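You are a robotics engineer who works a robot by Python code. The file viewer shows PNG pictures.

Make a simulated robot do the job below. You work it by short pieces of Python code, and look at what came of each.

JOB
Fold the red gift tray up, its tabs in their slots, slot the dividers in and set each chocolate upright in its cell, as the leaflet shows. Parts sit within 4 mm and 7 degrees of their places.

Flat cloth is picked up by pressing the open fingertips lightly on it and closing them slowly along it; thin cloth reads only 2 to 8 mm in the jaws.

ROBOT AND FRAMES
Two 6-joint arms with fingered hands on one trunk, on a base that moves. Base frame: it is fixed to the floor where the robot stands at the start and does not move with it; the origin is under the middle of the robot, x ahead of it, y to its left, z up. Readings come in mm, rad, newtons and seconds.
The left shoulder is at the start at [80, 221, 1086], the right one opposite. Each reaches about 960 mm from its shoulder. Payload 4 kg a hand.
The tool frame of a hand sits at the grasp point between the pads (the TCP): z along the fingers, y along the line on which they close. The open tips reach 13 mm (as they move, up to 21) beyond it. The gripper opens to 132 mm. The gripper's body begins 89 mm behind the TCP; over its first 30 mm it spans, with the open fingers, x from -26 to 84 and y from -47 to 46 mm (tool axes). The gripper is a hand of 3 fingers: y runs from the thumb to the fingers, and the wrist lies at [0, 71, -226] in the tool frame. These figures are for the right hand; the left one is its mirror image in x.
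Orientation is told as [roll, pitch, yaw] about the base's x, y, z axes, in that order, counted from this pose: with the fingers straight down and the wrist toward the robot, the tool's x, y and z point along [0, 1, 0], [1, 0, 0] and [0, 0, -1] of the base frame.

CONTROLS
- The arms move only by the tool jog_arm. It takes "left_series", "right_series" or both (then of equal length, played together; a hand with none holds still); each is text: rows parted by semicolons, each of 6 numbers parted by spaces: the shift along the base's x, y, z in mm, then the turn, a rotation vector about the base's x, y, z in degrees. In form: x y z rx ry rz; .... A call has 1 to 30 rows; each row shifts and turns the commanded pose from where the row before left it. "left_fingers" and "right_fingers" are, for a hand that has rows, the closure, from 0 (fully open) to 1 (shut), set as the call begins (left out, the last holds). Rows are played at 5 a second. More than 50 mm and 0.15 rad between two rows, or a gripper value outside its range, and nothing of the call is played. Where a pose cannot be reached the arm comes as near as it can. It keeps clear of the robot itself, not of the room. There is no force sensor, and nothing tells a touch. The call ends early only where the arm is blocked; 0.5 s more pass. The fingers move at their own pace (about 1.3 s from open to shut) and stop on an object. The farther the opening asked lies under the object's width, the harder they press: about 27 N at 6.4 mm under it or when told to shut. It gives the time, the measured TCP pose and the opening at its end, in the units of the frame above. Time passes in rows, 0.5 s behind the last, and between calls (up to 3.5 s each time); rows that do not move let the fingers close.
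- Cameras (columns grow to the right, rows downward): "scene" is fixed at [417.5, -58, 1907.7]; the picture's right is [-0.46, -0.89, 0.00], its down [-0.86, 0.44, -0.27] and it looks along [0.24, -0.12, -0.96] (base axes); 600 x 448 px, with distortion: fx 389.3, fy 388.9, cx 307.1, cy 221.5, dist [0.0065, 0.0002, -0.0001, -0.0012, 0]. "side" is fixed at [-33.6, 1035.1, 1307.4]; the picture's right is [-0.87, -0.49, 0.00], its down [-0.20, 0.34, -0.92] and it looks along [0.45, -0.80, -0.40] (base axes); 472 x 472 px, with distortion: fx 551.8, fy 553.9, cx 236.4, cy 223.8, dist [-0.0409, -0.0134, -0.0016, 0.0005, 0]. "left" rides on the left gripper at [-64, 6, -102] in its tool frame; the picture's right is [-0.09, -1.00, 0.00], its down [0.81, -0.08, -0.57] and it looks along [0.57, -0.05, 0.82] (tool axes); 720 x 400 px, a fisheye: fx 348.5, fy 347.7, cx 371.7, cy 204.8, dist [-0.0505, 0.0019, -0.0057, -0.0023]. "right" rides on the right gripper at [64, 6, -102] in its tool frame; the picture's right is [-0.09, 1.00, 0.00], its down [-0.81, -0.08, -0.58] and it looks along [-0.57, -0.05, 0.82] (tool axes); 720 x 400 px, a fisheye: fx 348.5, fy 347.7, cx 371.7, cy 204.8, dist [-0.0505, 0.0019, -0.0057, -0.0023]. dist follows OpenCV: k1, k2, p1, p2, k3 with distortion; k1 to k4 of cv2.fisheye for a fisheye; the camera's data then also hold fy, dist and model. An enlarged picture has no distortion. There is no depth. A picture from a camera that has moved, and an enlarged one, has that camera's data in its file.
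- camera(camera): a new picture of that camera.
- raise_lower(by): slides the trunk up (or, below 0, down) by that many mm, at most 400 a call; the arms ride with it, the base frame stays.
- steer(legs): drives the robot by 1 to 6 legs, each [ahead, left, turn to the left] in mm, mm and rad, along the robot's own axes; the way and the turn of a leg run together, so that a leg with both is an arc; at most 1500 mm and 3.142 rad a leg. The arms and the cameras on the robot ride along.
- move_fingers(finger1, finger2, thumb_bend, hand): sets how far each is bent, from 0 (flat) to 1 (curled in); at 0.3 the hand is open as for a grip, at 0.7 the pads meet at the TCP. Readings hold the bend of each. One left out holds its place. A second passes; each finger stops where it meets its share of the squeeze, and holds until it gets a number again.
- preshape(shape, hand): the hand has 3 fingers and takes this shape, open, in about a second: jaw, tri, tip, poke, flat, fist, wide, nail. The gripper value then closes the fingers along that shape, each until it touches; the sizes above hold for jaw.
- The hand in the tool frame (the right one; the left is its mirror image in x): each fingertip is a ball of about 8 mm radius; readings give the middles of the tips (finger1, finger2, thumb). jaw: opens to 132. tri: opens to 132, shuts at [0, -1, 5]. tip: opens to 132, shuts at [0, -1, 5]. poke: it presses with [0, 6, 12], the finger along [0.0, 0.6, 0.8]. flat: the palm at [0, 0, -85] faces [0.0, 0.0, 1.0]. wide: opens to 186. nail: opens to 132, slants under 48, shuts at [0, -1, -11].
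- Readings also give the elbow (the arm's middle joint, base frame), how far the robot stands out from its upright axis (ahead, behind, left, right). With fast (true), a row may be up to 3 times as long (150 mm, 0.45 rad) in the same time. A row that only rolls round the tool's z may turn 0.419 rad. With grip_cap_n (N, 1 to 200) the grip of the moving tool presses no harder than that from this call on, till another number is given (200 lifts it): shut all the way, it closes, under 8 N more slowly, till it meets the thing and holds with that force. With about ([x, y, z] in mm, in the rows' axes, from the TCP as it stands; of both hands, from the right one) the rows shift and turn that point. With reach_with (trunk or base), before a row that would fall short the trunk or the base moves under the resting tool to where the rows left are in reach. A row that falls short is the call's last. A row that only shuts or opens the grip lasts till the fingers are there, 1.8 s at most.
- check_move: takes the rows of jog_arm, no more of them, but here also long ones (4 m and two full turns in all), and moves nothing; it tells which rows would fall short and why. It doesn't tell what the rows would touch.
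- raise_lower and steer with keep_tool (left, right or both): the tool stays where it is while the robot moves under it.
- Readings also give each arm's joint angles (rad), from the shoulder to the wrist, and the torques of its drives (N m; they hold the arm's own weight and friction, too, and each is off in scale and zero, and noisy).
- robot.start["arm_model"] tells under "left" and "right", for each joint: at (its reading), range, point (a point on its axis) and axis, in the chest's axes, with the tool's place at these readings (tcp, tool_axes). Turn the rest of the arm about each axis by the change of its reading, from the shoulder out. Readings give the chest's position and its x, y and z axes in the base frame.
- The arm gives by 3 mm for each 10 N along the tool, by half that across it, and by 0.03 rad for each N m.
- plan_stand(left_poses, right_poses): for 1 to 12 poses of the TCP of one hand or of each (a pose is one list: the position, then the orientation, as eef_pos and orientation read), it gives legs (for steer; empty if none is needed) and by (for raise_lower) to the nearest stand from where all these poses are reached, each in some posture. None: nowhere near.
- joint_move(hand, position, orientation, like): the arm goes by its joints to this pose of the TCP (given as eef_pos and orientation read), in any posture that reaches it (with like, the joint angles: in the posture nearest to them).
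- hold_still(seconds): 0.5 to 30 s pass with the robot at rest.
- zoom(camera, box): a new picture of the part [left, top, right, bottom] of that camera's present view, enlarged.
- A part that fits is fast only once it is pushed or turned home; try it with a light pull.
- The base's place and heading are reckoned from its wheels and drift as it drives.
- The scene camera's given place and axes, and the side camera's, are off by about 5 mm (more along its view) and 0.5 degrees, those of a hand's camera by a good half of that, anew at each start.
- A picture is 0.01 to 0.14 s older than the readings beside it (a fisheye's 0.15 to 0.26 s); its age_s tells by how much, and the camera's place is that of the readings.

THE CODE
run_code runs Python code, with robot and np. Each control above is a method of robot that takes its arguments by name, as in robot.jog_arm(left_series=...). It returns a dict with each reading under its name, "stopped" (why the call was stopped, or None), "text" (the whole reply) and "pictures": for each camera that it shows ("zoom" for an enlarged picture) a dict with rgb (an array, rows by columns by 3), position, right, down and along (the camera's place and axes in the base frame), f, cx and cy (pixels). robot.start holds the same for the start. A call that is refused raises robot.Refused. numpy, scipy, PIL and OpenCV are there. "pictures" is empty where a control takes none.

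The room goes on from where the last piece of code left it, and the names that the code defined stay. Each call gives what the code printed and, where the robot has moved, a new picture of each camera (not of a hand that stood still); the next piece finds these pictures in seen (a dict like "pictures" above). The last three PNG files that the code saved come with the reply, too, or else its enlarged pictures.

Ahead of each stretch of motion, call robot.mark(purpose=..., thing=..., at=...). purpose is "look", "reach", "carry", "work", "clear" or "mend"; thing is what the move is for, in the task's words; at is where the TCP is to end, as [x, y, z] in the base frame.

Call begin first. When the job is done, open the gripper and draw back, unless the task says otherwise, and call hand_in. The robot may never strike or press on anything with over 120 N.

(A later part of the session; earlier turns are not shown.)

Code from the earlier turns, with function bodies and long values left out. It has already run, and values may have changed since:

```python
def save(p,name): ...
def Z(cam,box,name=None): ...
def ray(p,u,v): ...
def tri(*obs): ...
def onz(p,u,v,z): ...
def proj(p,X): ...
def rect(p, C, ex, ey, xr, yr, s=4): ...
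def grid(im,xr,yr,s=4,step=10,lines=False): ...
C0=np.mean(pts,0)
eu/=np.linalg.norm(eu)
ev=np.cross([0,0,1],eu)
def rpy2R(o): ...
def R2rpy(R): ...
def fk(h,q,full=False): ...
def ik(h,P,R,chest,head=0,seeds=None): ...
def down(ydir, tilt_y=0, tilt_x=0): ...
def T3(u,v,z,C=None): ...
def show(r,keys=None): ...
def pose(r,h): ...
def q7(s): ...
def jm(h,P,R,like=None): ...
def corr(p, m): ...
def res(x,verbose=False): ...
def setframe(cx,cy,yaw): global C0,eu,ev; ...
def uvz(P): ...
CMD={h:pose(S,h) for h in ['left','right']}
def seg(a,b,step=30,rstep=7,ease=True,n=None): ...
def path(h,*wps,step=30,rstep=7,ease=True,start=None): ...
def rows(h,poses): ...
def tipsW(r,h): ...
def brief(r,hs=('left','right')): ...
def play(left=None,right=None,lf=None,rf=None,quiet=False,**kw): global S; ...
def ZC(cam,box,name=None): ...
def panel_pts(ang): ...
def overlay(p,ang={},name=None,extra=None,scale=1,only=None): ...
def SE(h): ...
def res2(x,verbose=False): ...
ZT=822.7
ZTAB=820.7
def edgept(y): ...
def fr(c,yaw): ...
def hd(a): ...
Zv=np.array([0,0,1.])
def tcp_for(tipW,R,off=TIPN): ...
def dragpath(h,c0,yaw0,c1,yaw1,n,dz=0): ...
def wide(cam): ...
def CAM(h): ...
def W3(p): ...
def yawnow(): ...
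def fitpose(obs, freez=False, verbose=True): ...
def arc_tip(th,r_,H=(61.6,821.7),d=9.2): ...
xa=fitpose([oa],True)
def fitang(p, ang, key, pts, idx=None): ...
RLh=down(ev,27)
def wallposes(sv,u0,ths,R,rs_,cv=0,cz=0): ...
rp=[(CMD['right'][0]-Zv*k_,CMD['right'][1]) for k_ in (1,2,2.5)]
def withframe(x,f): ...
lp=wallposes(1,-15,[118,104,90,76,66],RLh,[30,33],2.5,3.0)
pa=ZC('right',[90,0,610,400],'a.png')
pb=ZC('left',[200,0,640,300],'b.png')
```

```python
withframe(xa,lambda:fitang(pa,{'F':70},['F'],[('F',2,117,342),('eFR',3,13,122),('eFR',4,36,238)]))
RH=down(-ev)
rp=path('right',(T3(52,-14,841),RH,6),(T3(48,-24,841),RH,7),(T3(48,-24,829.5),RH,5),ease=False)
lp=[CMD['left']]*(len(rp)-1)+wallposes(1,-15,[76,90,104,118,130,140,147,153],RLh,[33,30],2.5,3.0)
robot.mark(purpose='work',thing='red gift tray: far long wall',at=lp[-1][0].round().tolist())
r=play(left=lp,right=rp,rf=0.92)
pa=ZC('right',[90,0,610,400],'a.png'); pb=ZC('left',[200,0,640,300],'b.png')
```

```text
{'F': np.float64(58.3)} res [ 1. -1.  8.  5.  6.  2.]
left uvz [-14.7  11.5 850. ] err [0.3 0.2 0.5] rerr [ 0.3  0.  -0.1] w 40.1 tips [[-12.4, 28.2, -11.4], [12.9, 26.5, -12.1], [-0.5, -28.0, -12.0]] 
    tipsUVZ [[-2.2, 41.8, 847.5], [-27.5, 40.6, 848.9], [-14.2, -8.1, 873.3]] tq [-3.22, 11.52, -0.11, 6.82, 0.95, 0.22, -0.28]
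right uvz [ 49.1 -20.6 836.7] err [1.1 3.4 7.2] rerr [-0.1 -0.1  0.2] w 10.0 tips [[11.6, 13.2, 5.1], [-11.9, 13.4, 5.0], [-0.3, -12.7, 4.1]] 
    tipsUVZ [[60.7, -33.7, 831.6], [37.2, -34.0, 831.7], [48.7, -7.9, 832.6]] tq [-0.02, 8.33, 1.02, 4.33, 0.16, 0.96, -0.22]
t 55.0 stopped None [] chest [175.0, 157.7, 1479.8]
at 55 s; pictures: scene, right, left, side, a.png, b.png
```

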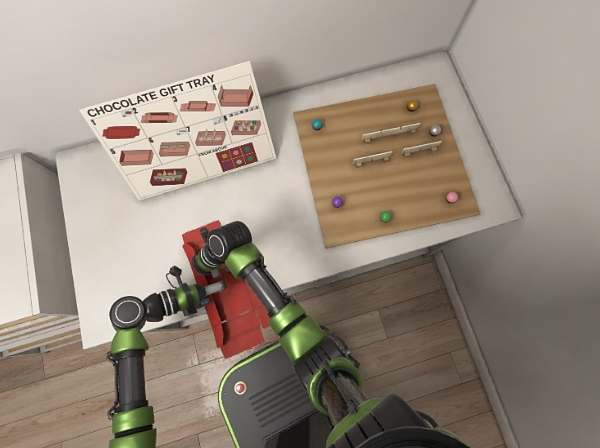

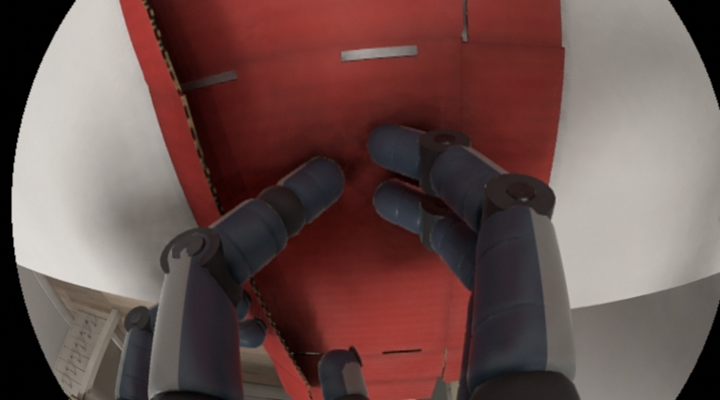

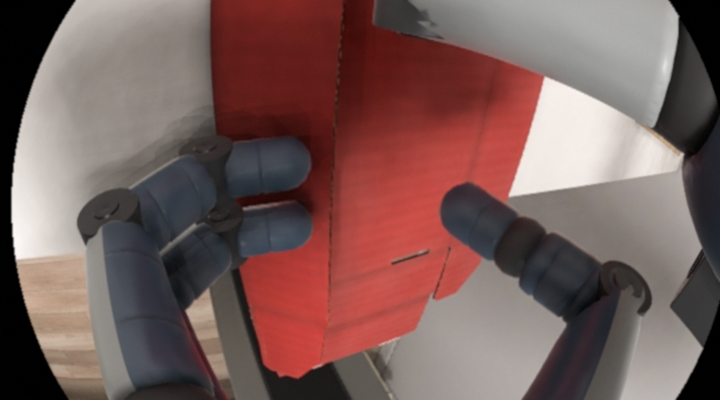

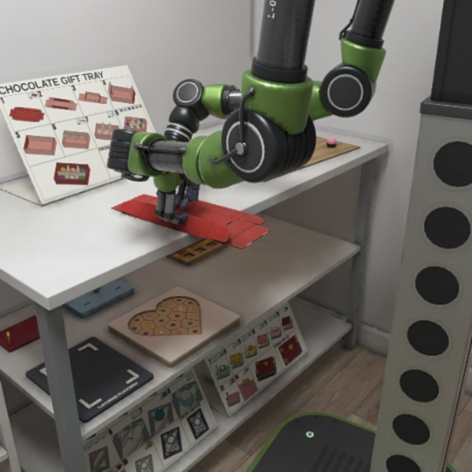

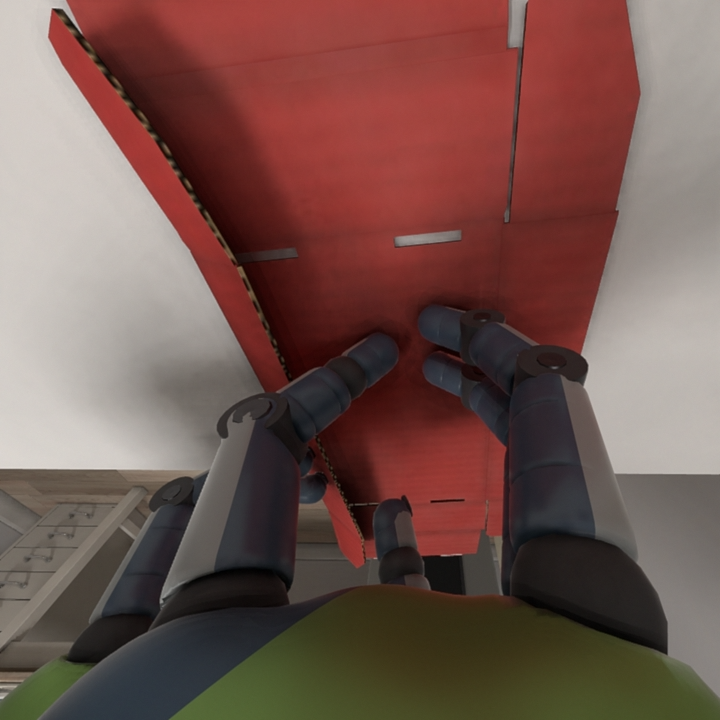

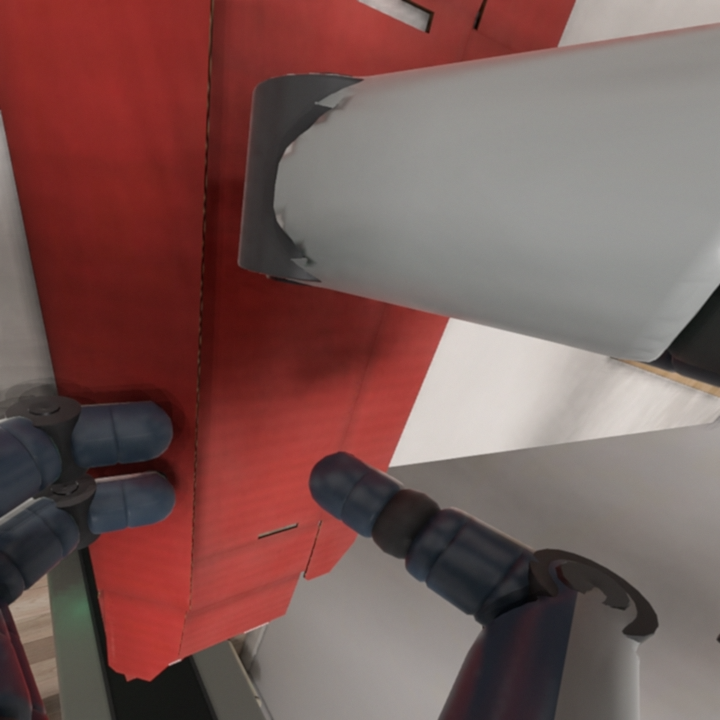

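```python
oa=(pa,[(93.3,-102.4,618,211),(137.5,-61.6,519,47),(91,19.5,297,253),(91,-19.5,395,242),(91,-45,461,235),(-91,-19.5,431,501),(-91,-45,464,500)])
xa=fitpose([oa],True)
withframe(xa,lambda:fitang(pa,{'F':145},['F'],[('eFR',3,64,10),('eFR',2,52,12)][:1]))
withframe(xa,lambda:overlay(pa,{'F':143},'c.png'))
lp=wallposes(1,-15,[144,130,114,98,82,68,60],RLh,[30,33],2.5,3.0)
robot.mark(purpose='clear',thing='red gift tray: far long wall',at=lp[-1][0].round().tolist())
r=play(left=lp)
pa=ZC('right',[90,0,610,400],'a.png'); pb=ZC('left',[200,0,640,300],'b.png')
```

```text
pose [617.75 107.93  85.36  -0.49] maxres 1.4445758557786803
{'F': np.float64(130.5)} res [ 0. -3.]
left uvz [-16.7  55.5 847.8] err [-1.7 -1.3 -1.2] rerr [ 0.1  0.1 -0.2] w 39.3 tips [[-12.1, 28.3, -10.4], [12.6, 27.6, -11.1], [-0.5, -28.0, -12.0]] 
    tipsUVZ [[-4.6, 85.4, 844.3], [-29.3, 85.2, 845.3], [-16.2, 35.9, 871.2]] tq [0.45, 12.47, -0.44, 6.99, 0.52, -0.23, -0.14]
t 57.0 stopped None [] chest [174.4, 157.8, 1480.4]
at 57 s; pictures: scene, left, side, c.png, a.png, b.png
```

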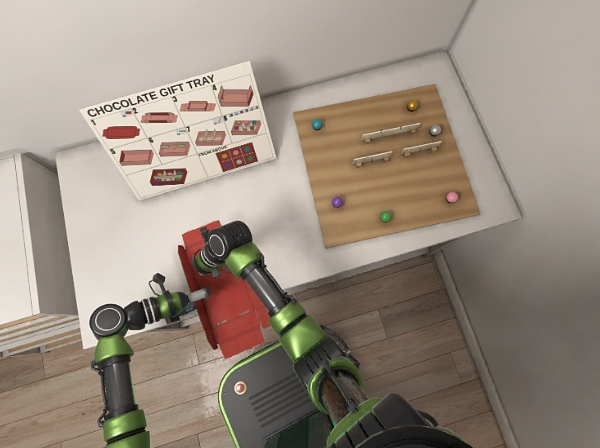

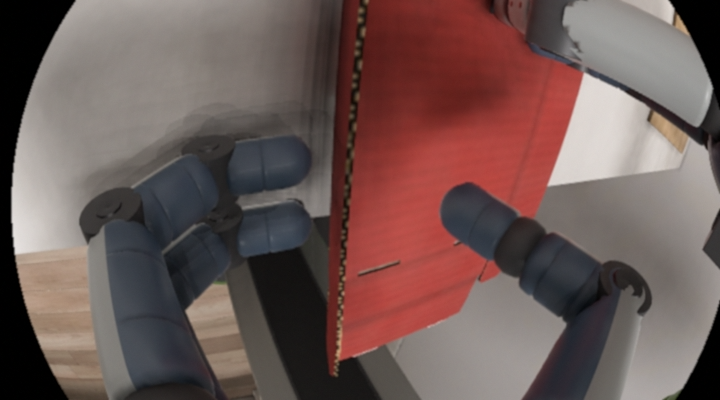

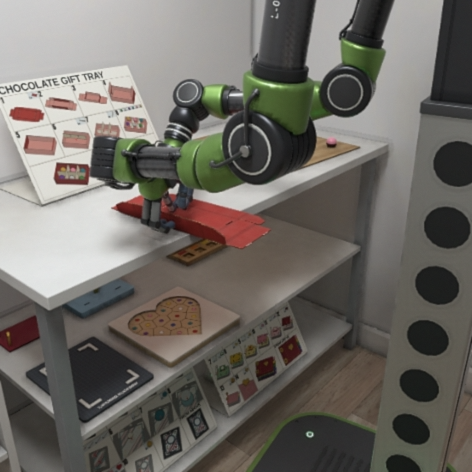

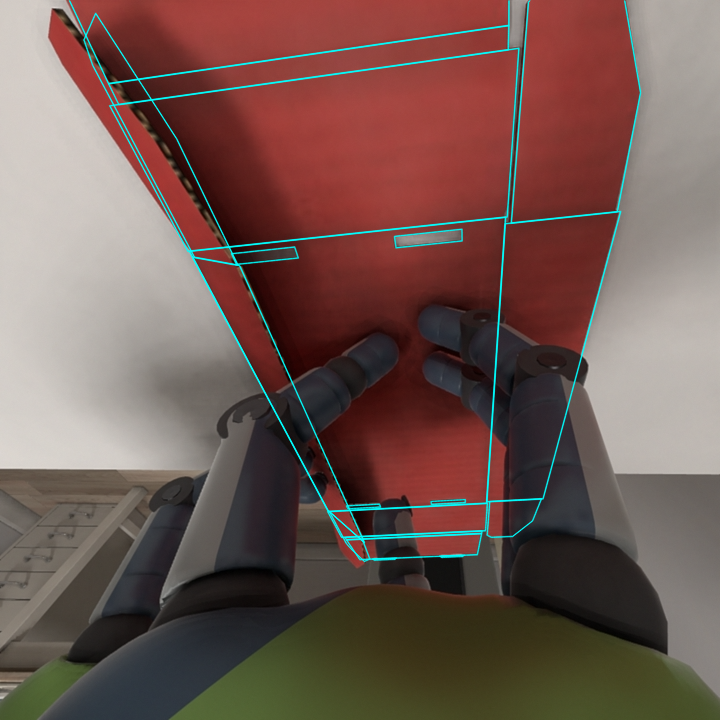

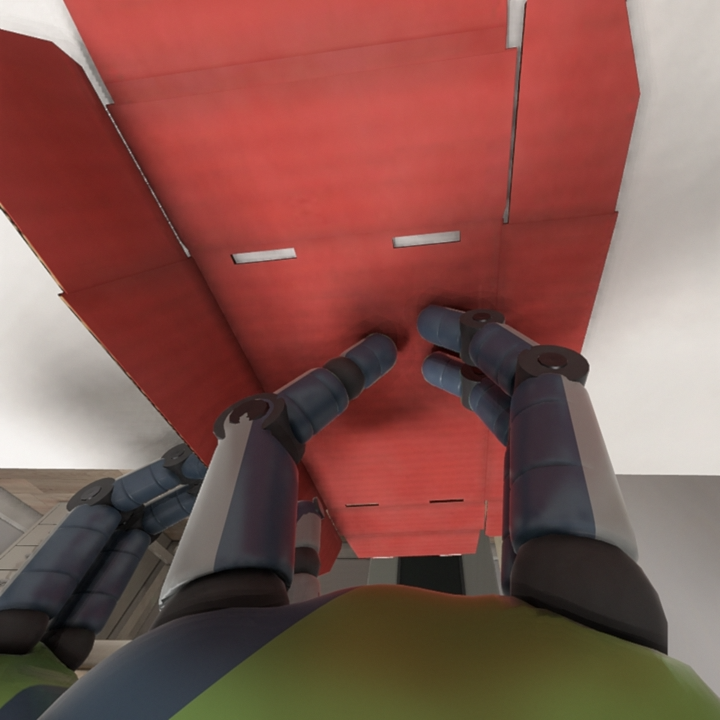

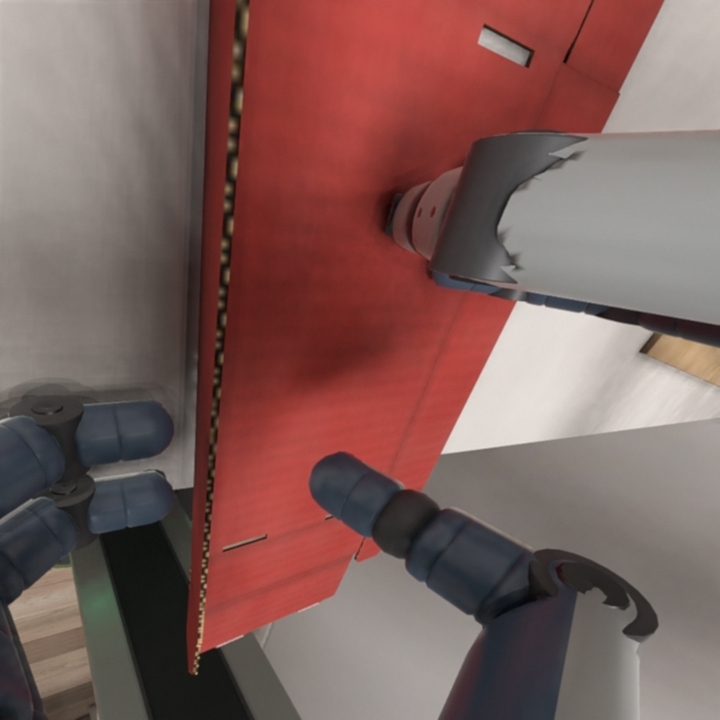

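```python
def wallangle(p,px,sv,r_=41.8):
    o,d=ray(p,*px); o2=np.array([sv*(o-C0)@ev-61.6,o[2]-(ZT-1)]); d2=np.array([sv*d@ev,d[2]])
    a=d2@d2;b=2*o2@d2;c=o2@o2-r_**2; D=b*b-4*a*c
    if D<0: return None
    t=(-b-np.sqrt(D))/(2*a); q=o2+t*d2; return round(float(np.degrees(np.arctan2(q[1],q[0]))),1), round(float((o+t*d-C0)@eu))
ob=(pb,[(-91,45,223,550),(-91,19.5,267,538),(91,-19.5,482,35),(91,-45,531,57),(93.3,-102.4,620,93)])
xb=fitpose([ob],True)
print(withframe(xb,lambda:[wallangle(pb,q,1) for q in [(241,10),(222,340),(207,545)]]))
x=(xa+xb)/2; setframe(*x[:3]); 
for y in [0,50,100,250]: print('edge',uvz(edgept(y)))
```

```text
pose [619.98 109.31  85.31   1.4 ] maxres 2.035322292594799
[(73.8, 67), (74.5, 23), (74.0, -39)]
edge [ -69.22 -114.63    0.  ]
edge [-63.68 -64.01   0.  ]
edge [-58.14 -13.39   0.  ]
edge [-41.52 138.46   0.  ]
at 57 s; pictures: none, as the robot has not moved
```

```python
lp=wallposes(1,-15,[76,94,112,130,145,157,166,172],RLh,[33,30],2.5,2.0)
robot.mark(purpose='work',thing='red gift tray: far long wall',at=lp[-1][0].round().tolist())
r=play(left=lp)
pa=ZC('right',[90,0,610,400],'a.png'); pc=Z('side',[105,170,275,270],'b.png')
overlay(pa,{'F':165},'c.png');
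```

```text
left uvz [-15.6   8.3 842.6] err [-0.5  2.9  2.7] rerr [ 0.3 -0.3  0.2] w 39.2 tips [[-12.1, 26.6, -12.8], [11.5, 25.4, -11.8], [-0.5, -28.0, -12.0]] 
    tipsUVZ [[-3.5, 37.9, 842.2], [-27.1, 36.3, 841.7], [-15.2, -11.3, 865.9]] tq [-5.19, 10.61, -0.07, 3.48, 0.65, 0.69, -0.61]
t 59.2 stopped None [] chest [174.1, 159.7, 1479.4]
at 59 s; pictures: scene, left, side, a.png, b.png, c.png
```

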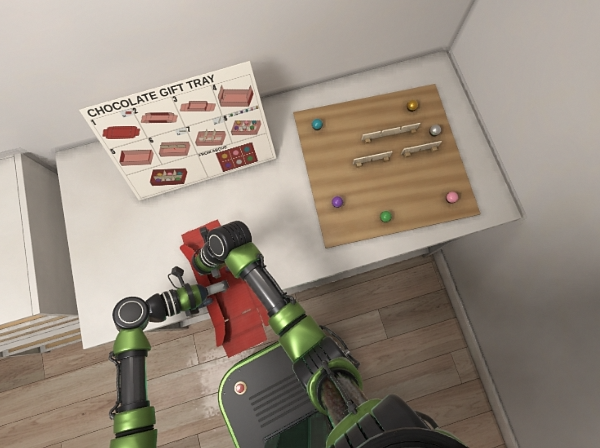

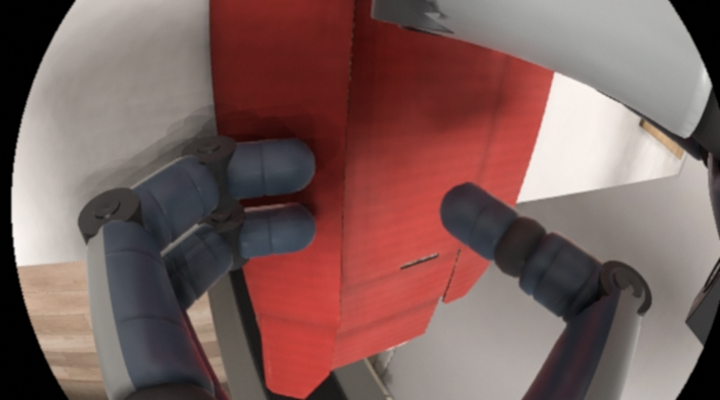

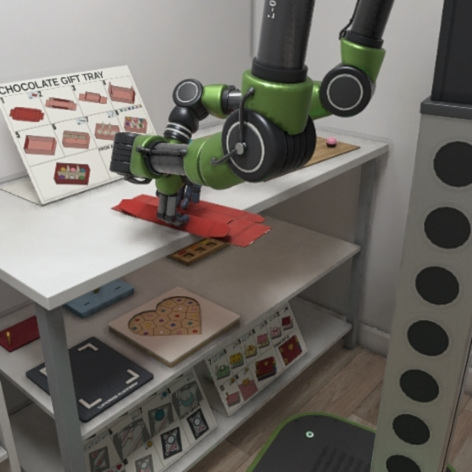

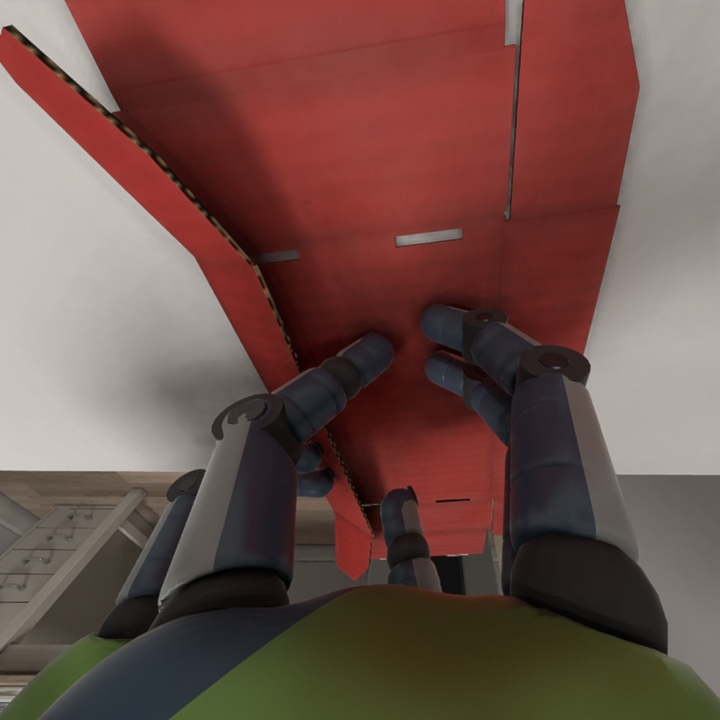

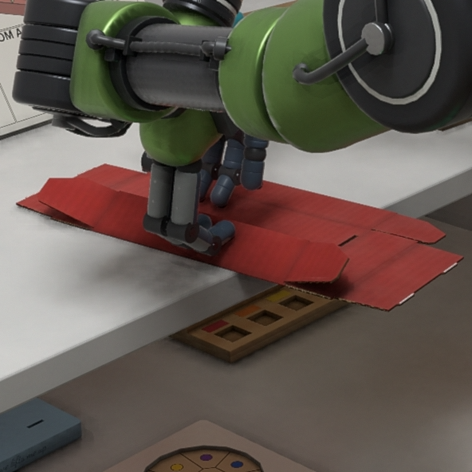

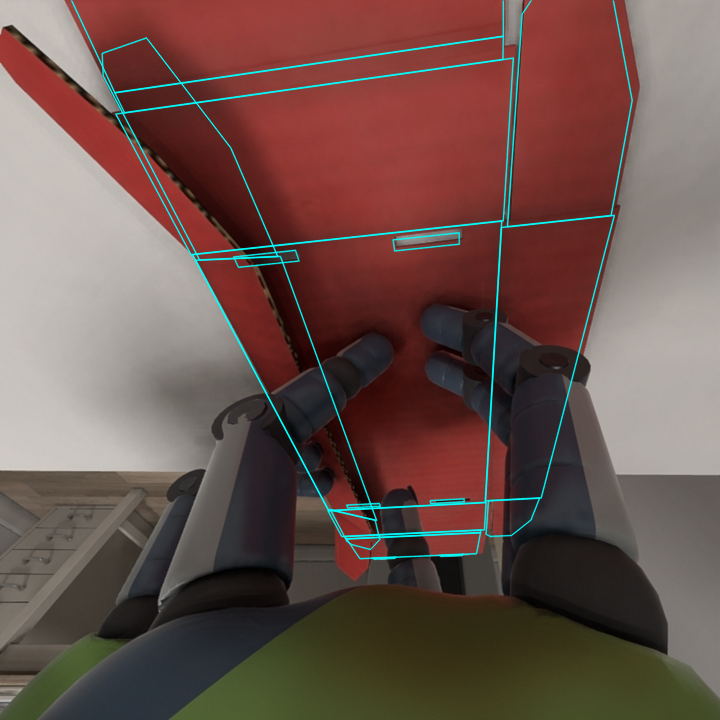

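```python
lp=wallposes(1,-15,[158,144,128,112,96,82,70],RLh,[30,34],2.5,3.0)
robot.mark(purpose='clear',thing='red gift tray: far long wall',at=lp[-1][0].round().tolist())
r=play(left=lp)
pa=ZC('right',[90,0,610,400],'a.png'); pb=ZC('left',[200,0,640,300],'b.png')
```

```text
left uvz [-13.6  52.3 851.5] err [ 1.5 -0.5 -1.2] rerr [-0.2 -0.1 -0. ] w 39.3 tips [[-11.8, 28.3, -9.9], [12.1, 27.2, -10.8], [-0.5, -28.0, -12.0]] 
    tipsUVZ [[-1.7, 81.9, 847.4], [-25.6, 81.4, 848.7], [-13.2, 32.8, 875.0]] tq [-0.77, 11.75, -0.4, 7.26, 0.52, -0.05, -0.05]
t 61.3 stopped None [] chest [174.9, 157.4, 1478.9]
at 61 s; pictures: scene, left, side, a.png, b.png
```

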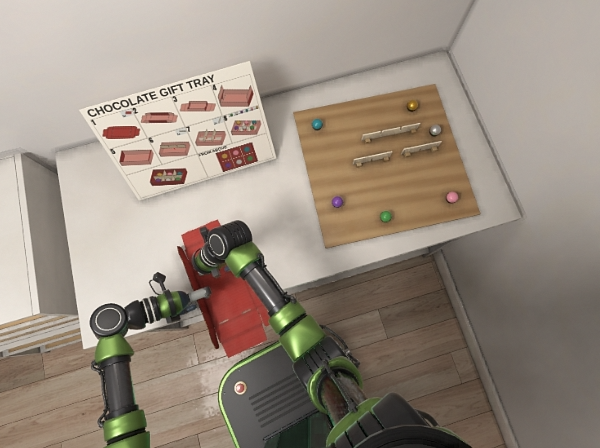

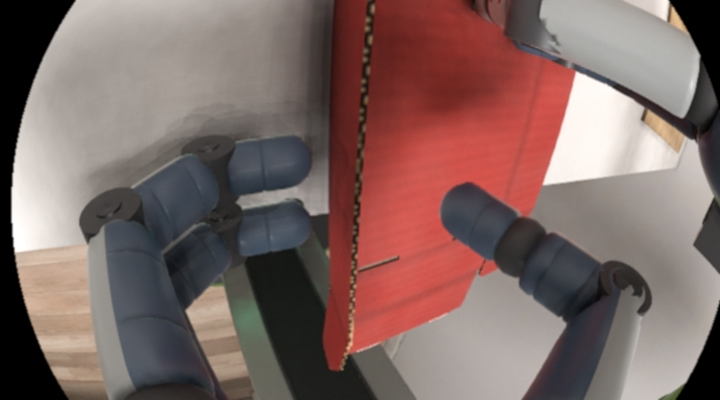

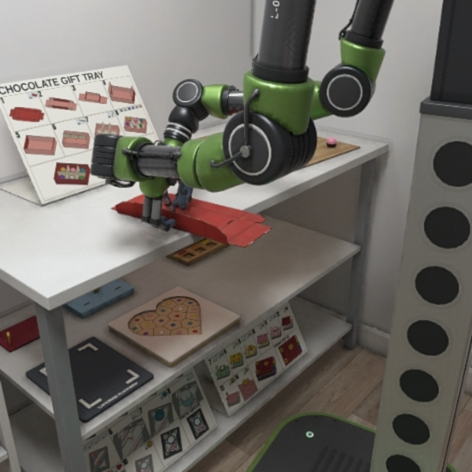

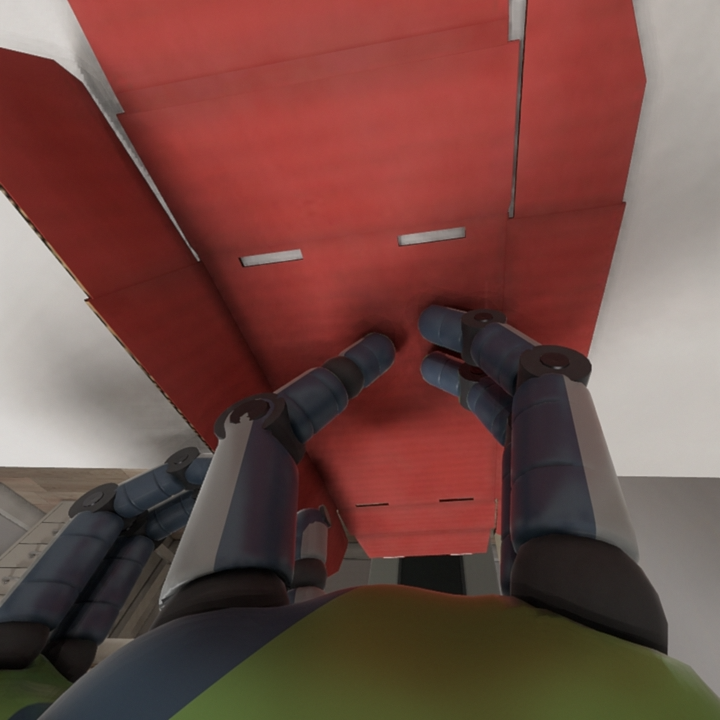

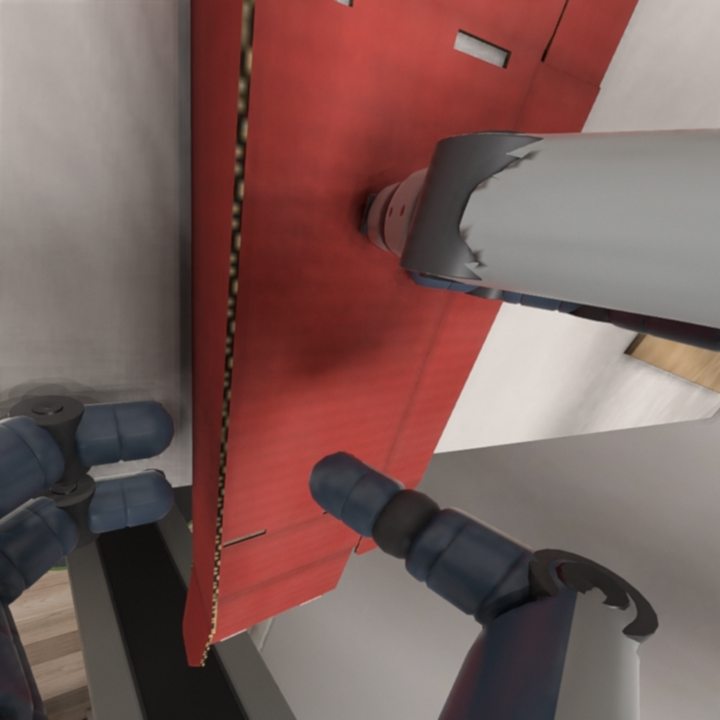

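```python
oa=(pa,[(93.3,-102.4,625,202),(137.5,-61.6,521,40),(91,45,240,263),(91,19.5,302,255),(91,-19.5,399,241),(91,-45,465,232),(-91,45,356,506),(-91,19.5,389,504),(-91,-19.5,440,501),(-91,-45,474,498)])
xa=fitpose([oa],True)
ob=(pb,[(-91,19.5,266,533),(91,-19.5,457,41),(91,-45,508,59),(93.3,-102.4,600,88)])
xb=fitpose([ob],True)
print(withframe(xb,lambda:[wallangle(pb,q,1) for q in [(248,10),(230,340),(218,545)]]))
x=(xa+xb)/2; setframe(*x[:3]); 
for y in [0,20,50,100,250]: print('edge',uvz(edgept(y)))
print('edge seen by right',withframe(xa,lambda:(uvz(onz(pa,700,477,ZTAB)),uvz(onz(pa,630,476,ZTAB)))))
```

```text
pose [619.82 104.95  87.26   0.38] maxres 1.8666543338028987
pose [620.46 107.5   87.11  -0.22] maxres 1.7831903162249887
[(80.0, 72), (80.0, 25), (79.5, -40)]
edge [ -74.27 -110.01    0.  ]
edge [-71.4  -89.84   0.  ]
edge [-67.1  -59.59   0.  ]
edge [-59.93  -9.18   0.  ]
edge [-38.42 142.06   0.  ]
edge seen by right (array([ -85.59, -203.39,  820.7 ]), array([ -78.93, -154.78,  820.7 ]))
at 61 s; pictures: none, as the robot has not moved
```

```python
P,R=CMD['right']
rp=path('right',(P+3*Zv-2*eu,R,3),(P+3*Zv-22*eu,R,7))
n0=len(rp)
robot.mark(purpose='carry',thing='red gift tray blank',at=rp[-1][0].round().tolist())
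Pl,Rl=CMD['left']
lp=path('left',(Pl+Zv*50+ev*8,Rl,12))
r=play(left=lp,right=rp,quiet=True)
c=C0-22*eu; setframe(c[0],c[1],yawnow())
RRh=down(-ev,27); RLv=down(ev,0)
robot.mark(purpose='reach',thing='red gift tray: near long wall and floor panel',at=tcp_for(T3(-85,-122,880),RRh).round().tolist())
rp=path('right',(T3(45,-35,870),RH,18),(T3(-20,-85,885),down(-ev,14),30),(tcp_for(T3(-85,-125,878),RRh),RRh,28),ease=False)
lp=[CMD['left']]*4+path('left',(T3(40,25,905),RLv,22))
r=play(left=lp,right=rp)
r=robot.preshape(shape='nail',hand='right'); r=robot.preshape(shape='wide',hand='left'); S=r; brief(r)
pa=ZC('right',[90,0,610,400],'a.png'); pb=ZC('left',[110,0,630,400],'b.png')
```

```text
left uvz [ 39.6  23.7 903.4] err [-0.4 -1.3 -1.6] rerr [-0.1  0.2  0.1] w 39.3 tips [[-11.8, 28.3, -9.9], [12.1, 27.2, -10.8], [-0.5, -28.0, -12.0]] 
    tipsUVZ [[51.4, 52.0, 913.2], [27.5, 50.9, 914.2], [40.2, -4.3, 915.5]] tq [0.65, 14.99, -0.26, 7.96, 0.36, 0.12, -0.14]
right uvz [-85.5 -94.3 880.1] err [-0.5  0.4 -0.9] rerr [ 0.  -0.2  0.1] w 12.4 tips [[11.7, 14.3, 4.9], [-12.5, 13.2, 4.6], [1.3, -14.5, 4.1]] 
    tipsUVZ [[-73.8, -104.8, 869.3], [-98.0, -104.0, 870.0], [-84.3, -79.5, 883.0]] tq [0.26, 4.59, 1.08, 10.95, 1.03, 0.11, 0.12]
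t 65.6 stopped None [] chest [177.9, 156.8, 1479.6]
left uvz [ 39.5  23.6 903.4] err [-0.5 -1.4 -1.6] rerr [-0.1  0.1 -0. ] w 182.8 tips [[-11.3, 102.4, -12.5], [11.7, 101.6, -12.0], [0.2, -100.7, -11.9]] 
    tipsUVZ [[50.9, 126.0, 915.8], [27.9, 125.2, 915.3], [39.3, -77.1, 915.4]] tq [0.37, 15.7, -0.08, 7.84, 0.31, 0.2, -0.11]
right uvz [-85.5 -94.5 879.9] err [-0.5  0.2 -1.1] rerr [ 0.  -0.2 -0. ] w 132.1 tips [[12.0, 73.4, 5.1], [-11.4, 72.6, 5.0], [0.0, -74.6, 4.1]] 
    tipsUVZ [[-73.4, -157.6, 842.0], [-96.8, -156.9, 842.4], [-85.6, -26.2, 910.2]] tq [0.43, 3.82, 0.99, 10.78, 1.12, 0.07, 0.09]
t 67.4 stopped None [] chest [176.8, 156.8, 1480.4]
at 67 s; pictures: scene, right, left, side, a.png, b.png
```

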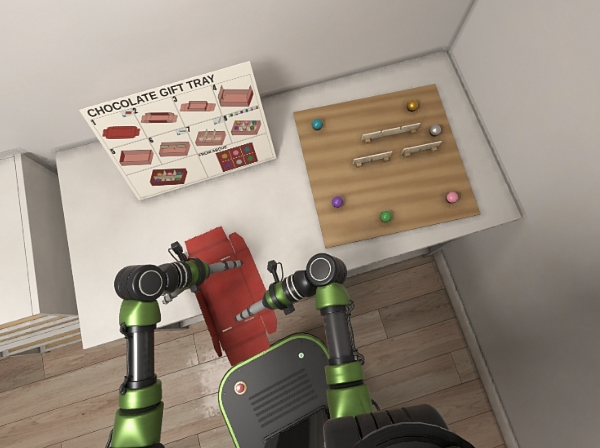

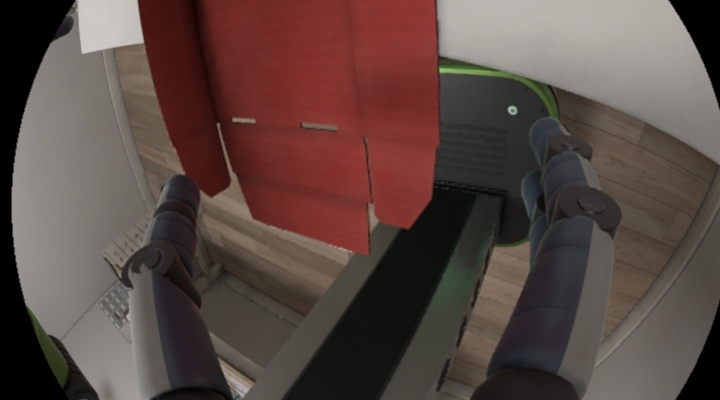

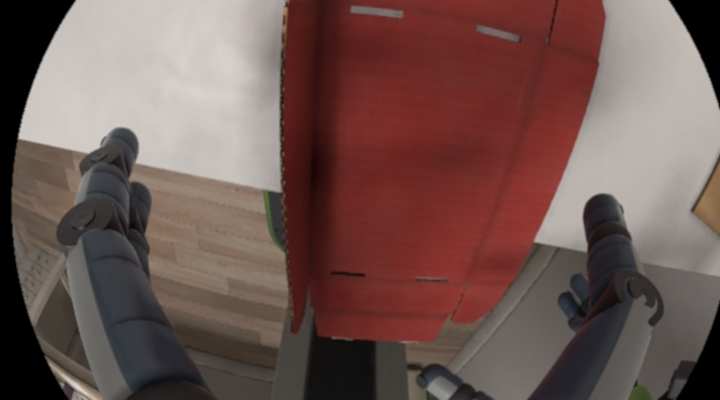

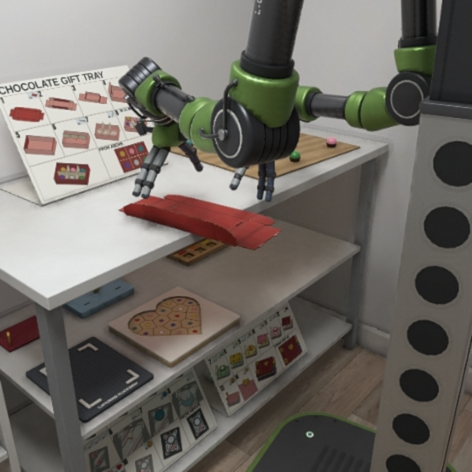

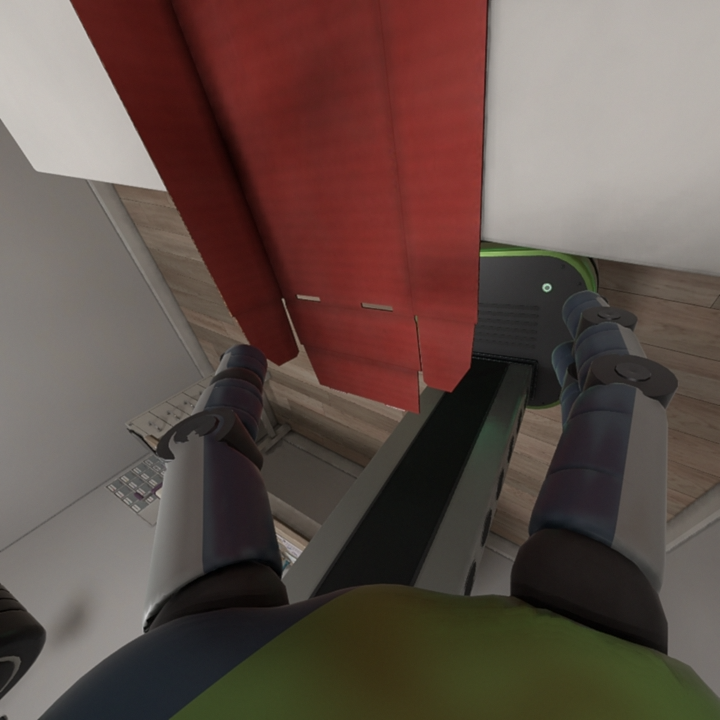

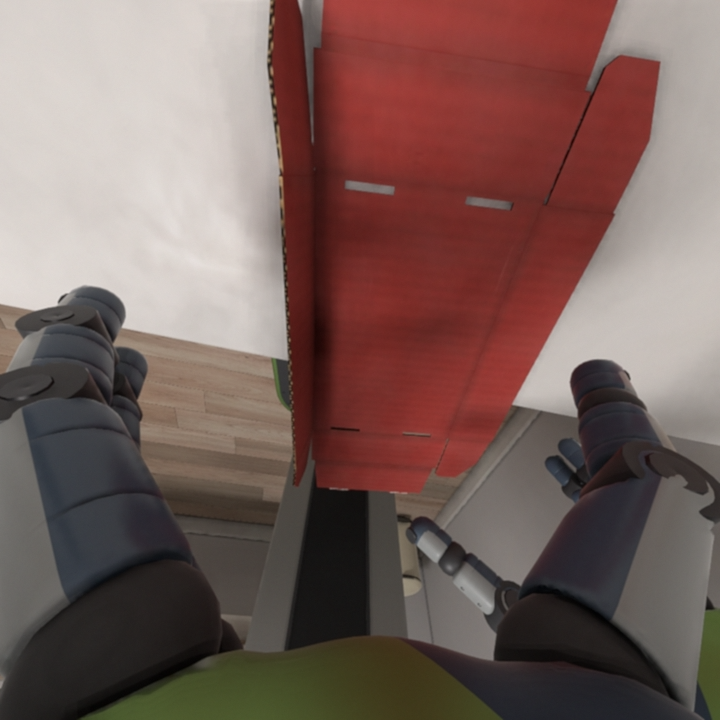

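```python
oa=(pa,[(-93.3,-102.4,477,323),(-91,45,297,297),(-91,19.5,320,299),(-91,-19.5,361,305),(-91,-45,392,308),(-182,-55.6,418,412),(-149.5,-85.2,451,392)])
xa=fitpose([oa])
ob=(pb,[(91,45,346,185),(91,19.5,395,190),(91,-19.5,466,201),(91,-45,512,206),(93.3,-102.4,614,214),(149.5,-85.2,660,61),(137.5,61.6,315,47),(-91,45,331,428),(-91,19.5,360,430),(-91,-19.5,403,433),(-91,-45,431,435)])
xb=fitpose([ob],True)
print(withframe(xb,lambda:[wallangle(pb,q,1) for q in [(283,200),(289,330)]]))
setframe(*((xa+xb)/2)[:3])
print('edge seen by right',withframe(xa,lambda:(uvz(onz(pa,490,242,ZTAB)),uvz(onz(pa,700,272,ZTAB)))))
```

```text
pose [598.1  105.38  86.61  -0.  ] maxres 1.0790315251385323
pose [597.44 104.02  86.58   0.16] maxres 1.6528401474308794
[(79.6, 85), (79.5, 25)]
edge seen by right (array([ -50.24, -108.27,  820.7 ]), array([ -60.25, -192.43,  820.7 ]))
at 67 s; pictures: none, as the robot has not moved
```

```python
RRh=down(-ev,27); RLv=down(ev,0)
robot.mark(purpose='reach',thing='red gift tray: near long wall and floor panel',at=tcp_for(T3(-82,-93,809),RRh).round().tolist())
lp=path('left',(T3(45,16,893),RLv,3))[:]
lp=seg(CMD['left'],(T3(45,16,890),RLv),n=6); lp+=path('left',(T3(45,16,843),RLv,12),(T3(45,16,835),RLv,4),start=lp[-1])
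rp=seg(CMD['right'],(tcp_for(T3(-82,-122,855),RRh),RRh),n=5,ease=False); rp+=path('right',(tcp_for(T3(-82,-120,812),RRh),RRh,12),(tcp_for(T3(-82,-93,810),RRh),RRh,8),start=rp[-1])
print(len(lp),len(rp))
r=play(left=lp,right=rp,lf=0.94,rf=0.7)
pa=ZC('right',[90,0,610,400],'a.png')
```

```text
14 15
left uvz [ 45.2  13.6 836.2] err [ 0.2 -2.4  1.2] rerr [-0.2  0.   0.3] w 10.0 tips [[-12.2, 13.2, 4.7], [12.8, 11.7, 4.7], [0.0, -12.5, 4.4]] 
    tipsUVZ [[57.3, 26.9, 831.4], [32.3, 25.2, 831.5], [45.3, 1.1, 831.9]] tq [0.59, 12.29, -0.3, 4.45, -0.06, -0.06, -0.08]
right uvz [-81.9 -61.3 813.3] err [0.1 1.5 0.3] rerr [ 0.  -0.   0.1] w 39.9 tips [[11.8, 28.3, -11.3], [-11.2, 28.3, -11.2], [-0.1, -29.3, -12.2]] 
    tipsUVZ [[-70.0, -91.6, 810.5], [-93.0, -91.6, 810.4], [-82.0, -40.7, 837.5]] tq [0.56, 4.71, 0.75, 9.9, 1.16, 0.01, -0.02]
t 71.2 stopped None [] chest [175.1, 156.6, 1479.9]
at 71 s; pictures: scene, right, left, side, a.png
```

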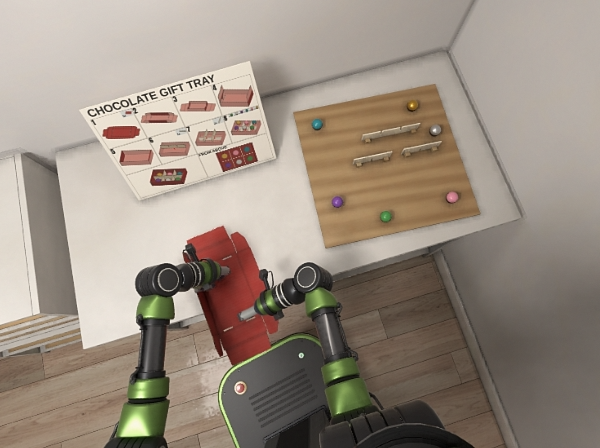

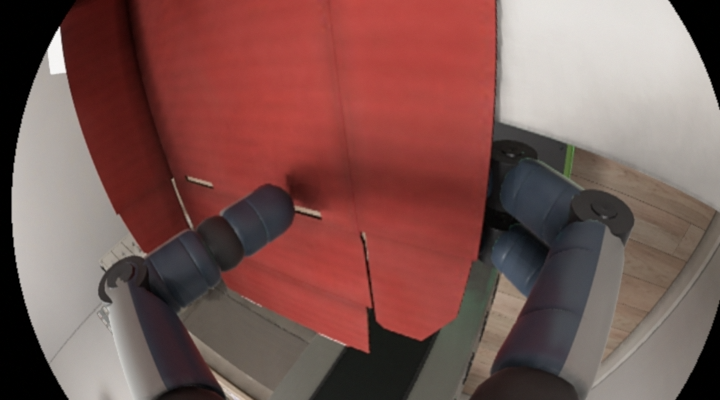

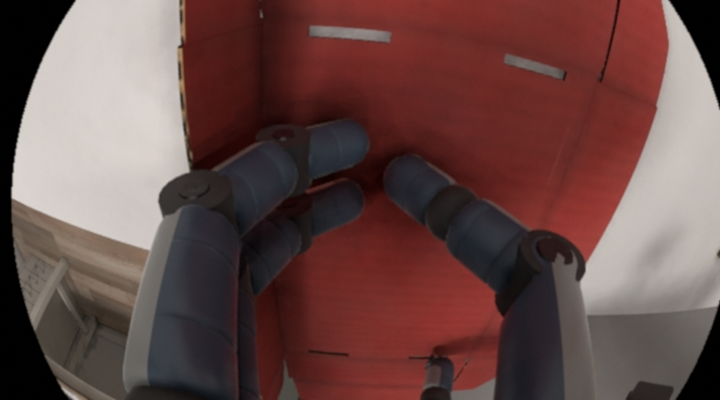

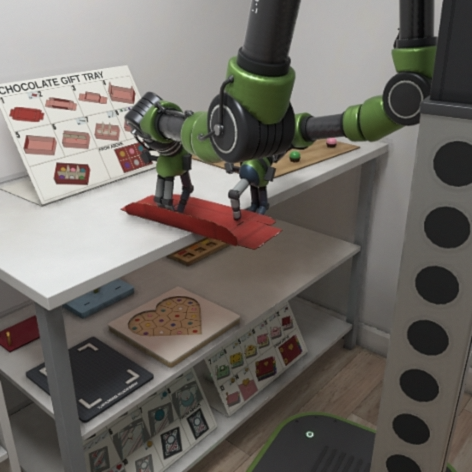

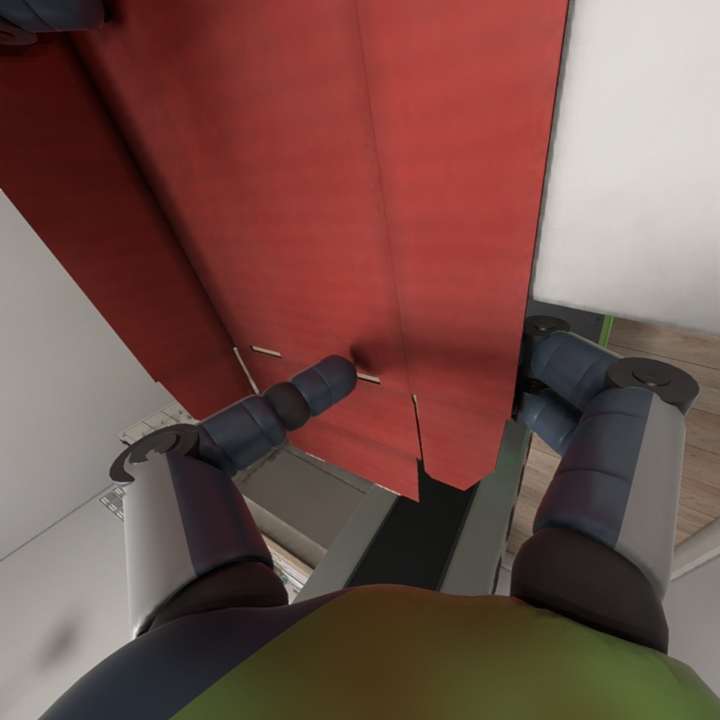

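```python
lp=[(CMD['left'][0]-Zv*k_,CMD['left'][1]) for k_ in (2,4,4.5)]
def wp(sv,u0,t,q,R,cv=0,cz=0):
    a,b=arc_tip(t,q); return (tcp_for(T3(u0,sv*(a+cv),b+cz),R),R)
rp=[CMD['right']]+[wp(-1,u0,t,q,RRh,1.2,0) for u0,t,q in [(-82,0,32),(-82,9,33),(-82,20,34),(-81,32,35),(-74,40,35),(-58,43,35),(-40,45,35),(-24,48,35),(-16,56,34)]]
rp+=[wp(-1,-15,t,q,RRh,1.2,0) for t,q in zip([68,82,96,110,124,136,147,156,163,168],np.linspace(34,30,10))]
robot.mark(purpose='work',thing='red gift tray: near long wall',at=rp[-1][0].round().tolist())
r=play(left=lp,right=rp)
pb=ZC('left',[110,0,630,400],'a.png'); pc=Z('side',[105,170,285,270],'b.png')
```

```text
left uvz [ 45.3  13.4 837.5] err [ 0.3 -2.6  7. ] rerr [-0.2 -0.4  0.4] w 10.8 tips [[-12.6, 13.4, 6.0], [13.1, 14.2, 4.8], [0.0, -14.1, 4.4]] 
    tipsUVZ [[57.9, 26.9, 831.5], [32.1, 27.5, 832.6], [45.5, -0.7, 833.1]] tq [-2.54, 4.6, -0.35, 0.77, 0.07, -0.5, 0.16]
right uvz [-15.3  -9.5 848. ] err [-0.3 -4.4  8.1] rerr [-0.8 -0.1 -0.3] w 40.5 tips [[11.8, 28.1, -13.4], [-12.4, 25.0, -12.7], [-0.1, -29.3, -12.2]] 
    tipsUVZ [[-3.7, -40.7, 847.6], [-27.9, -37.5, 848.3], [-15.4, 11.4, 871.9]] tq [-2.31, 4.39, 1.03, 3.74, 0.89, 1.19, -0.71]
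t 75.8 stopped None [] chest [172.5, 156.6, 1480.1]
at 76 s; pictures: scene, right, side, a.png, b.png
```

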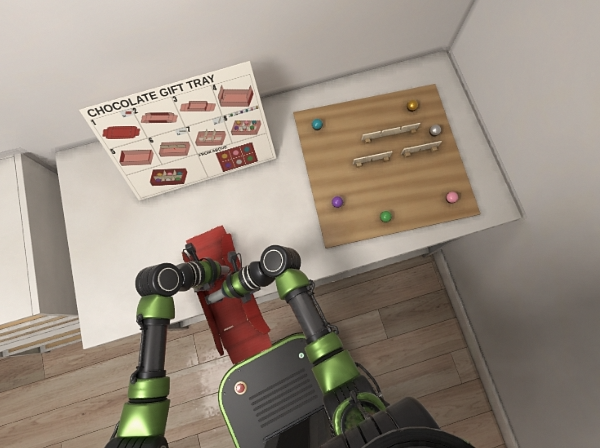

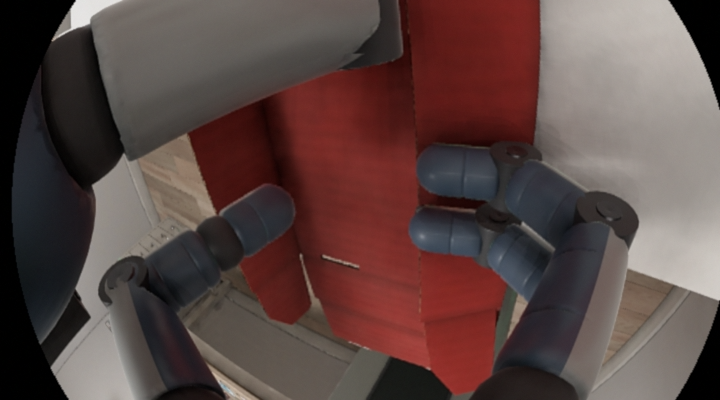

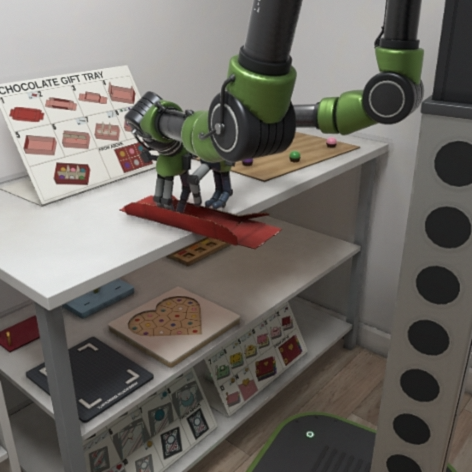

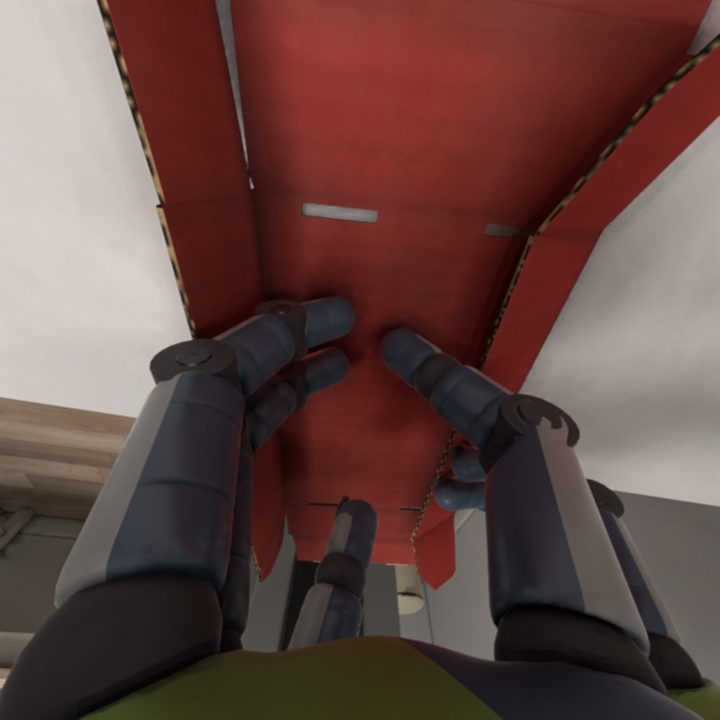

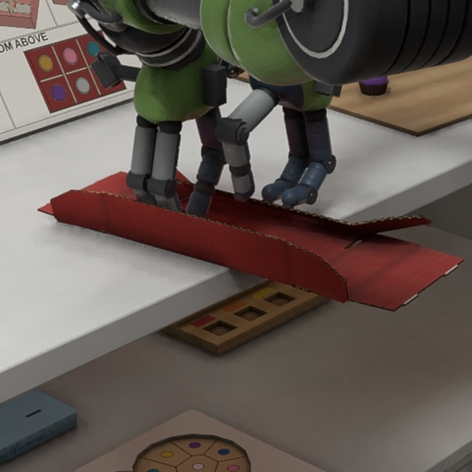

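```python
rp=[wp(-1,-15,t,q,RRh,1.2,0) for t,q in zip([155,140,124,108,92,78,68],np.linspace(30,36,7))]
robot.mark(purpose='clear',thing='red gift tray: near long wall',at=rp[-1][0].round().tolist())
r=play(right=rp); brief(r,['left'])
pa=ZC('right',[90,0,610,400],'a.png'); pb=ZC('left',[110,0,630,400],'b.png')
```

```text
right uvz [-15.7 -54.  856. ] err [-0.7  0.5  1.4] rerr [-0.   0.   0.2] w 39.8 tips [[11.6, 28.8, -11.0], [-12.0, 28.3, -11.4], [-0.1, -29.3, -12.2]] 
    tipsUVZ [[-4.0, -84.6, 852.7], [-27.6, -84.5, 853.3], [-15.9, -33.5, 880.2]] tq [0.71, 8.47, 0.88, 10.65, 1.08, 0.07, 0.08]
t 78.6 stopped None [] chest [175.2, 157.4, 1479.9]
left uvz [ 45.5  13.8 837.3] err [ 0.5 -2.2  6.8] rerr [-0.5  0.   0.2] w 11.5 tips [[-12.0, 14.4, 4.9], [12.5, 14.9, 5.1], [-0.4, -15.0, 3.1]] 
    tipsUVZ [[57.5, 28.2, 832.3], [33.0, 28.7, 832.1], [45.9, -1.2, 834.3]] tq [0.16, 5.68, -0.28, 0.29, -0.52, 0.09, -0.25]
t 78.6 stopped None [] chest [175.2, 157.4, 1479.9]
at 79 s; pictures: scene, right, side, a.png, b.png
```

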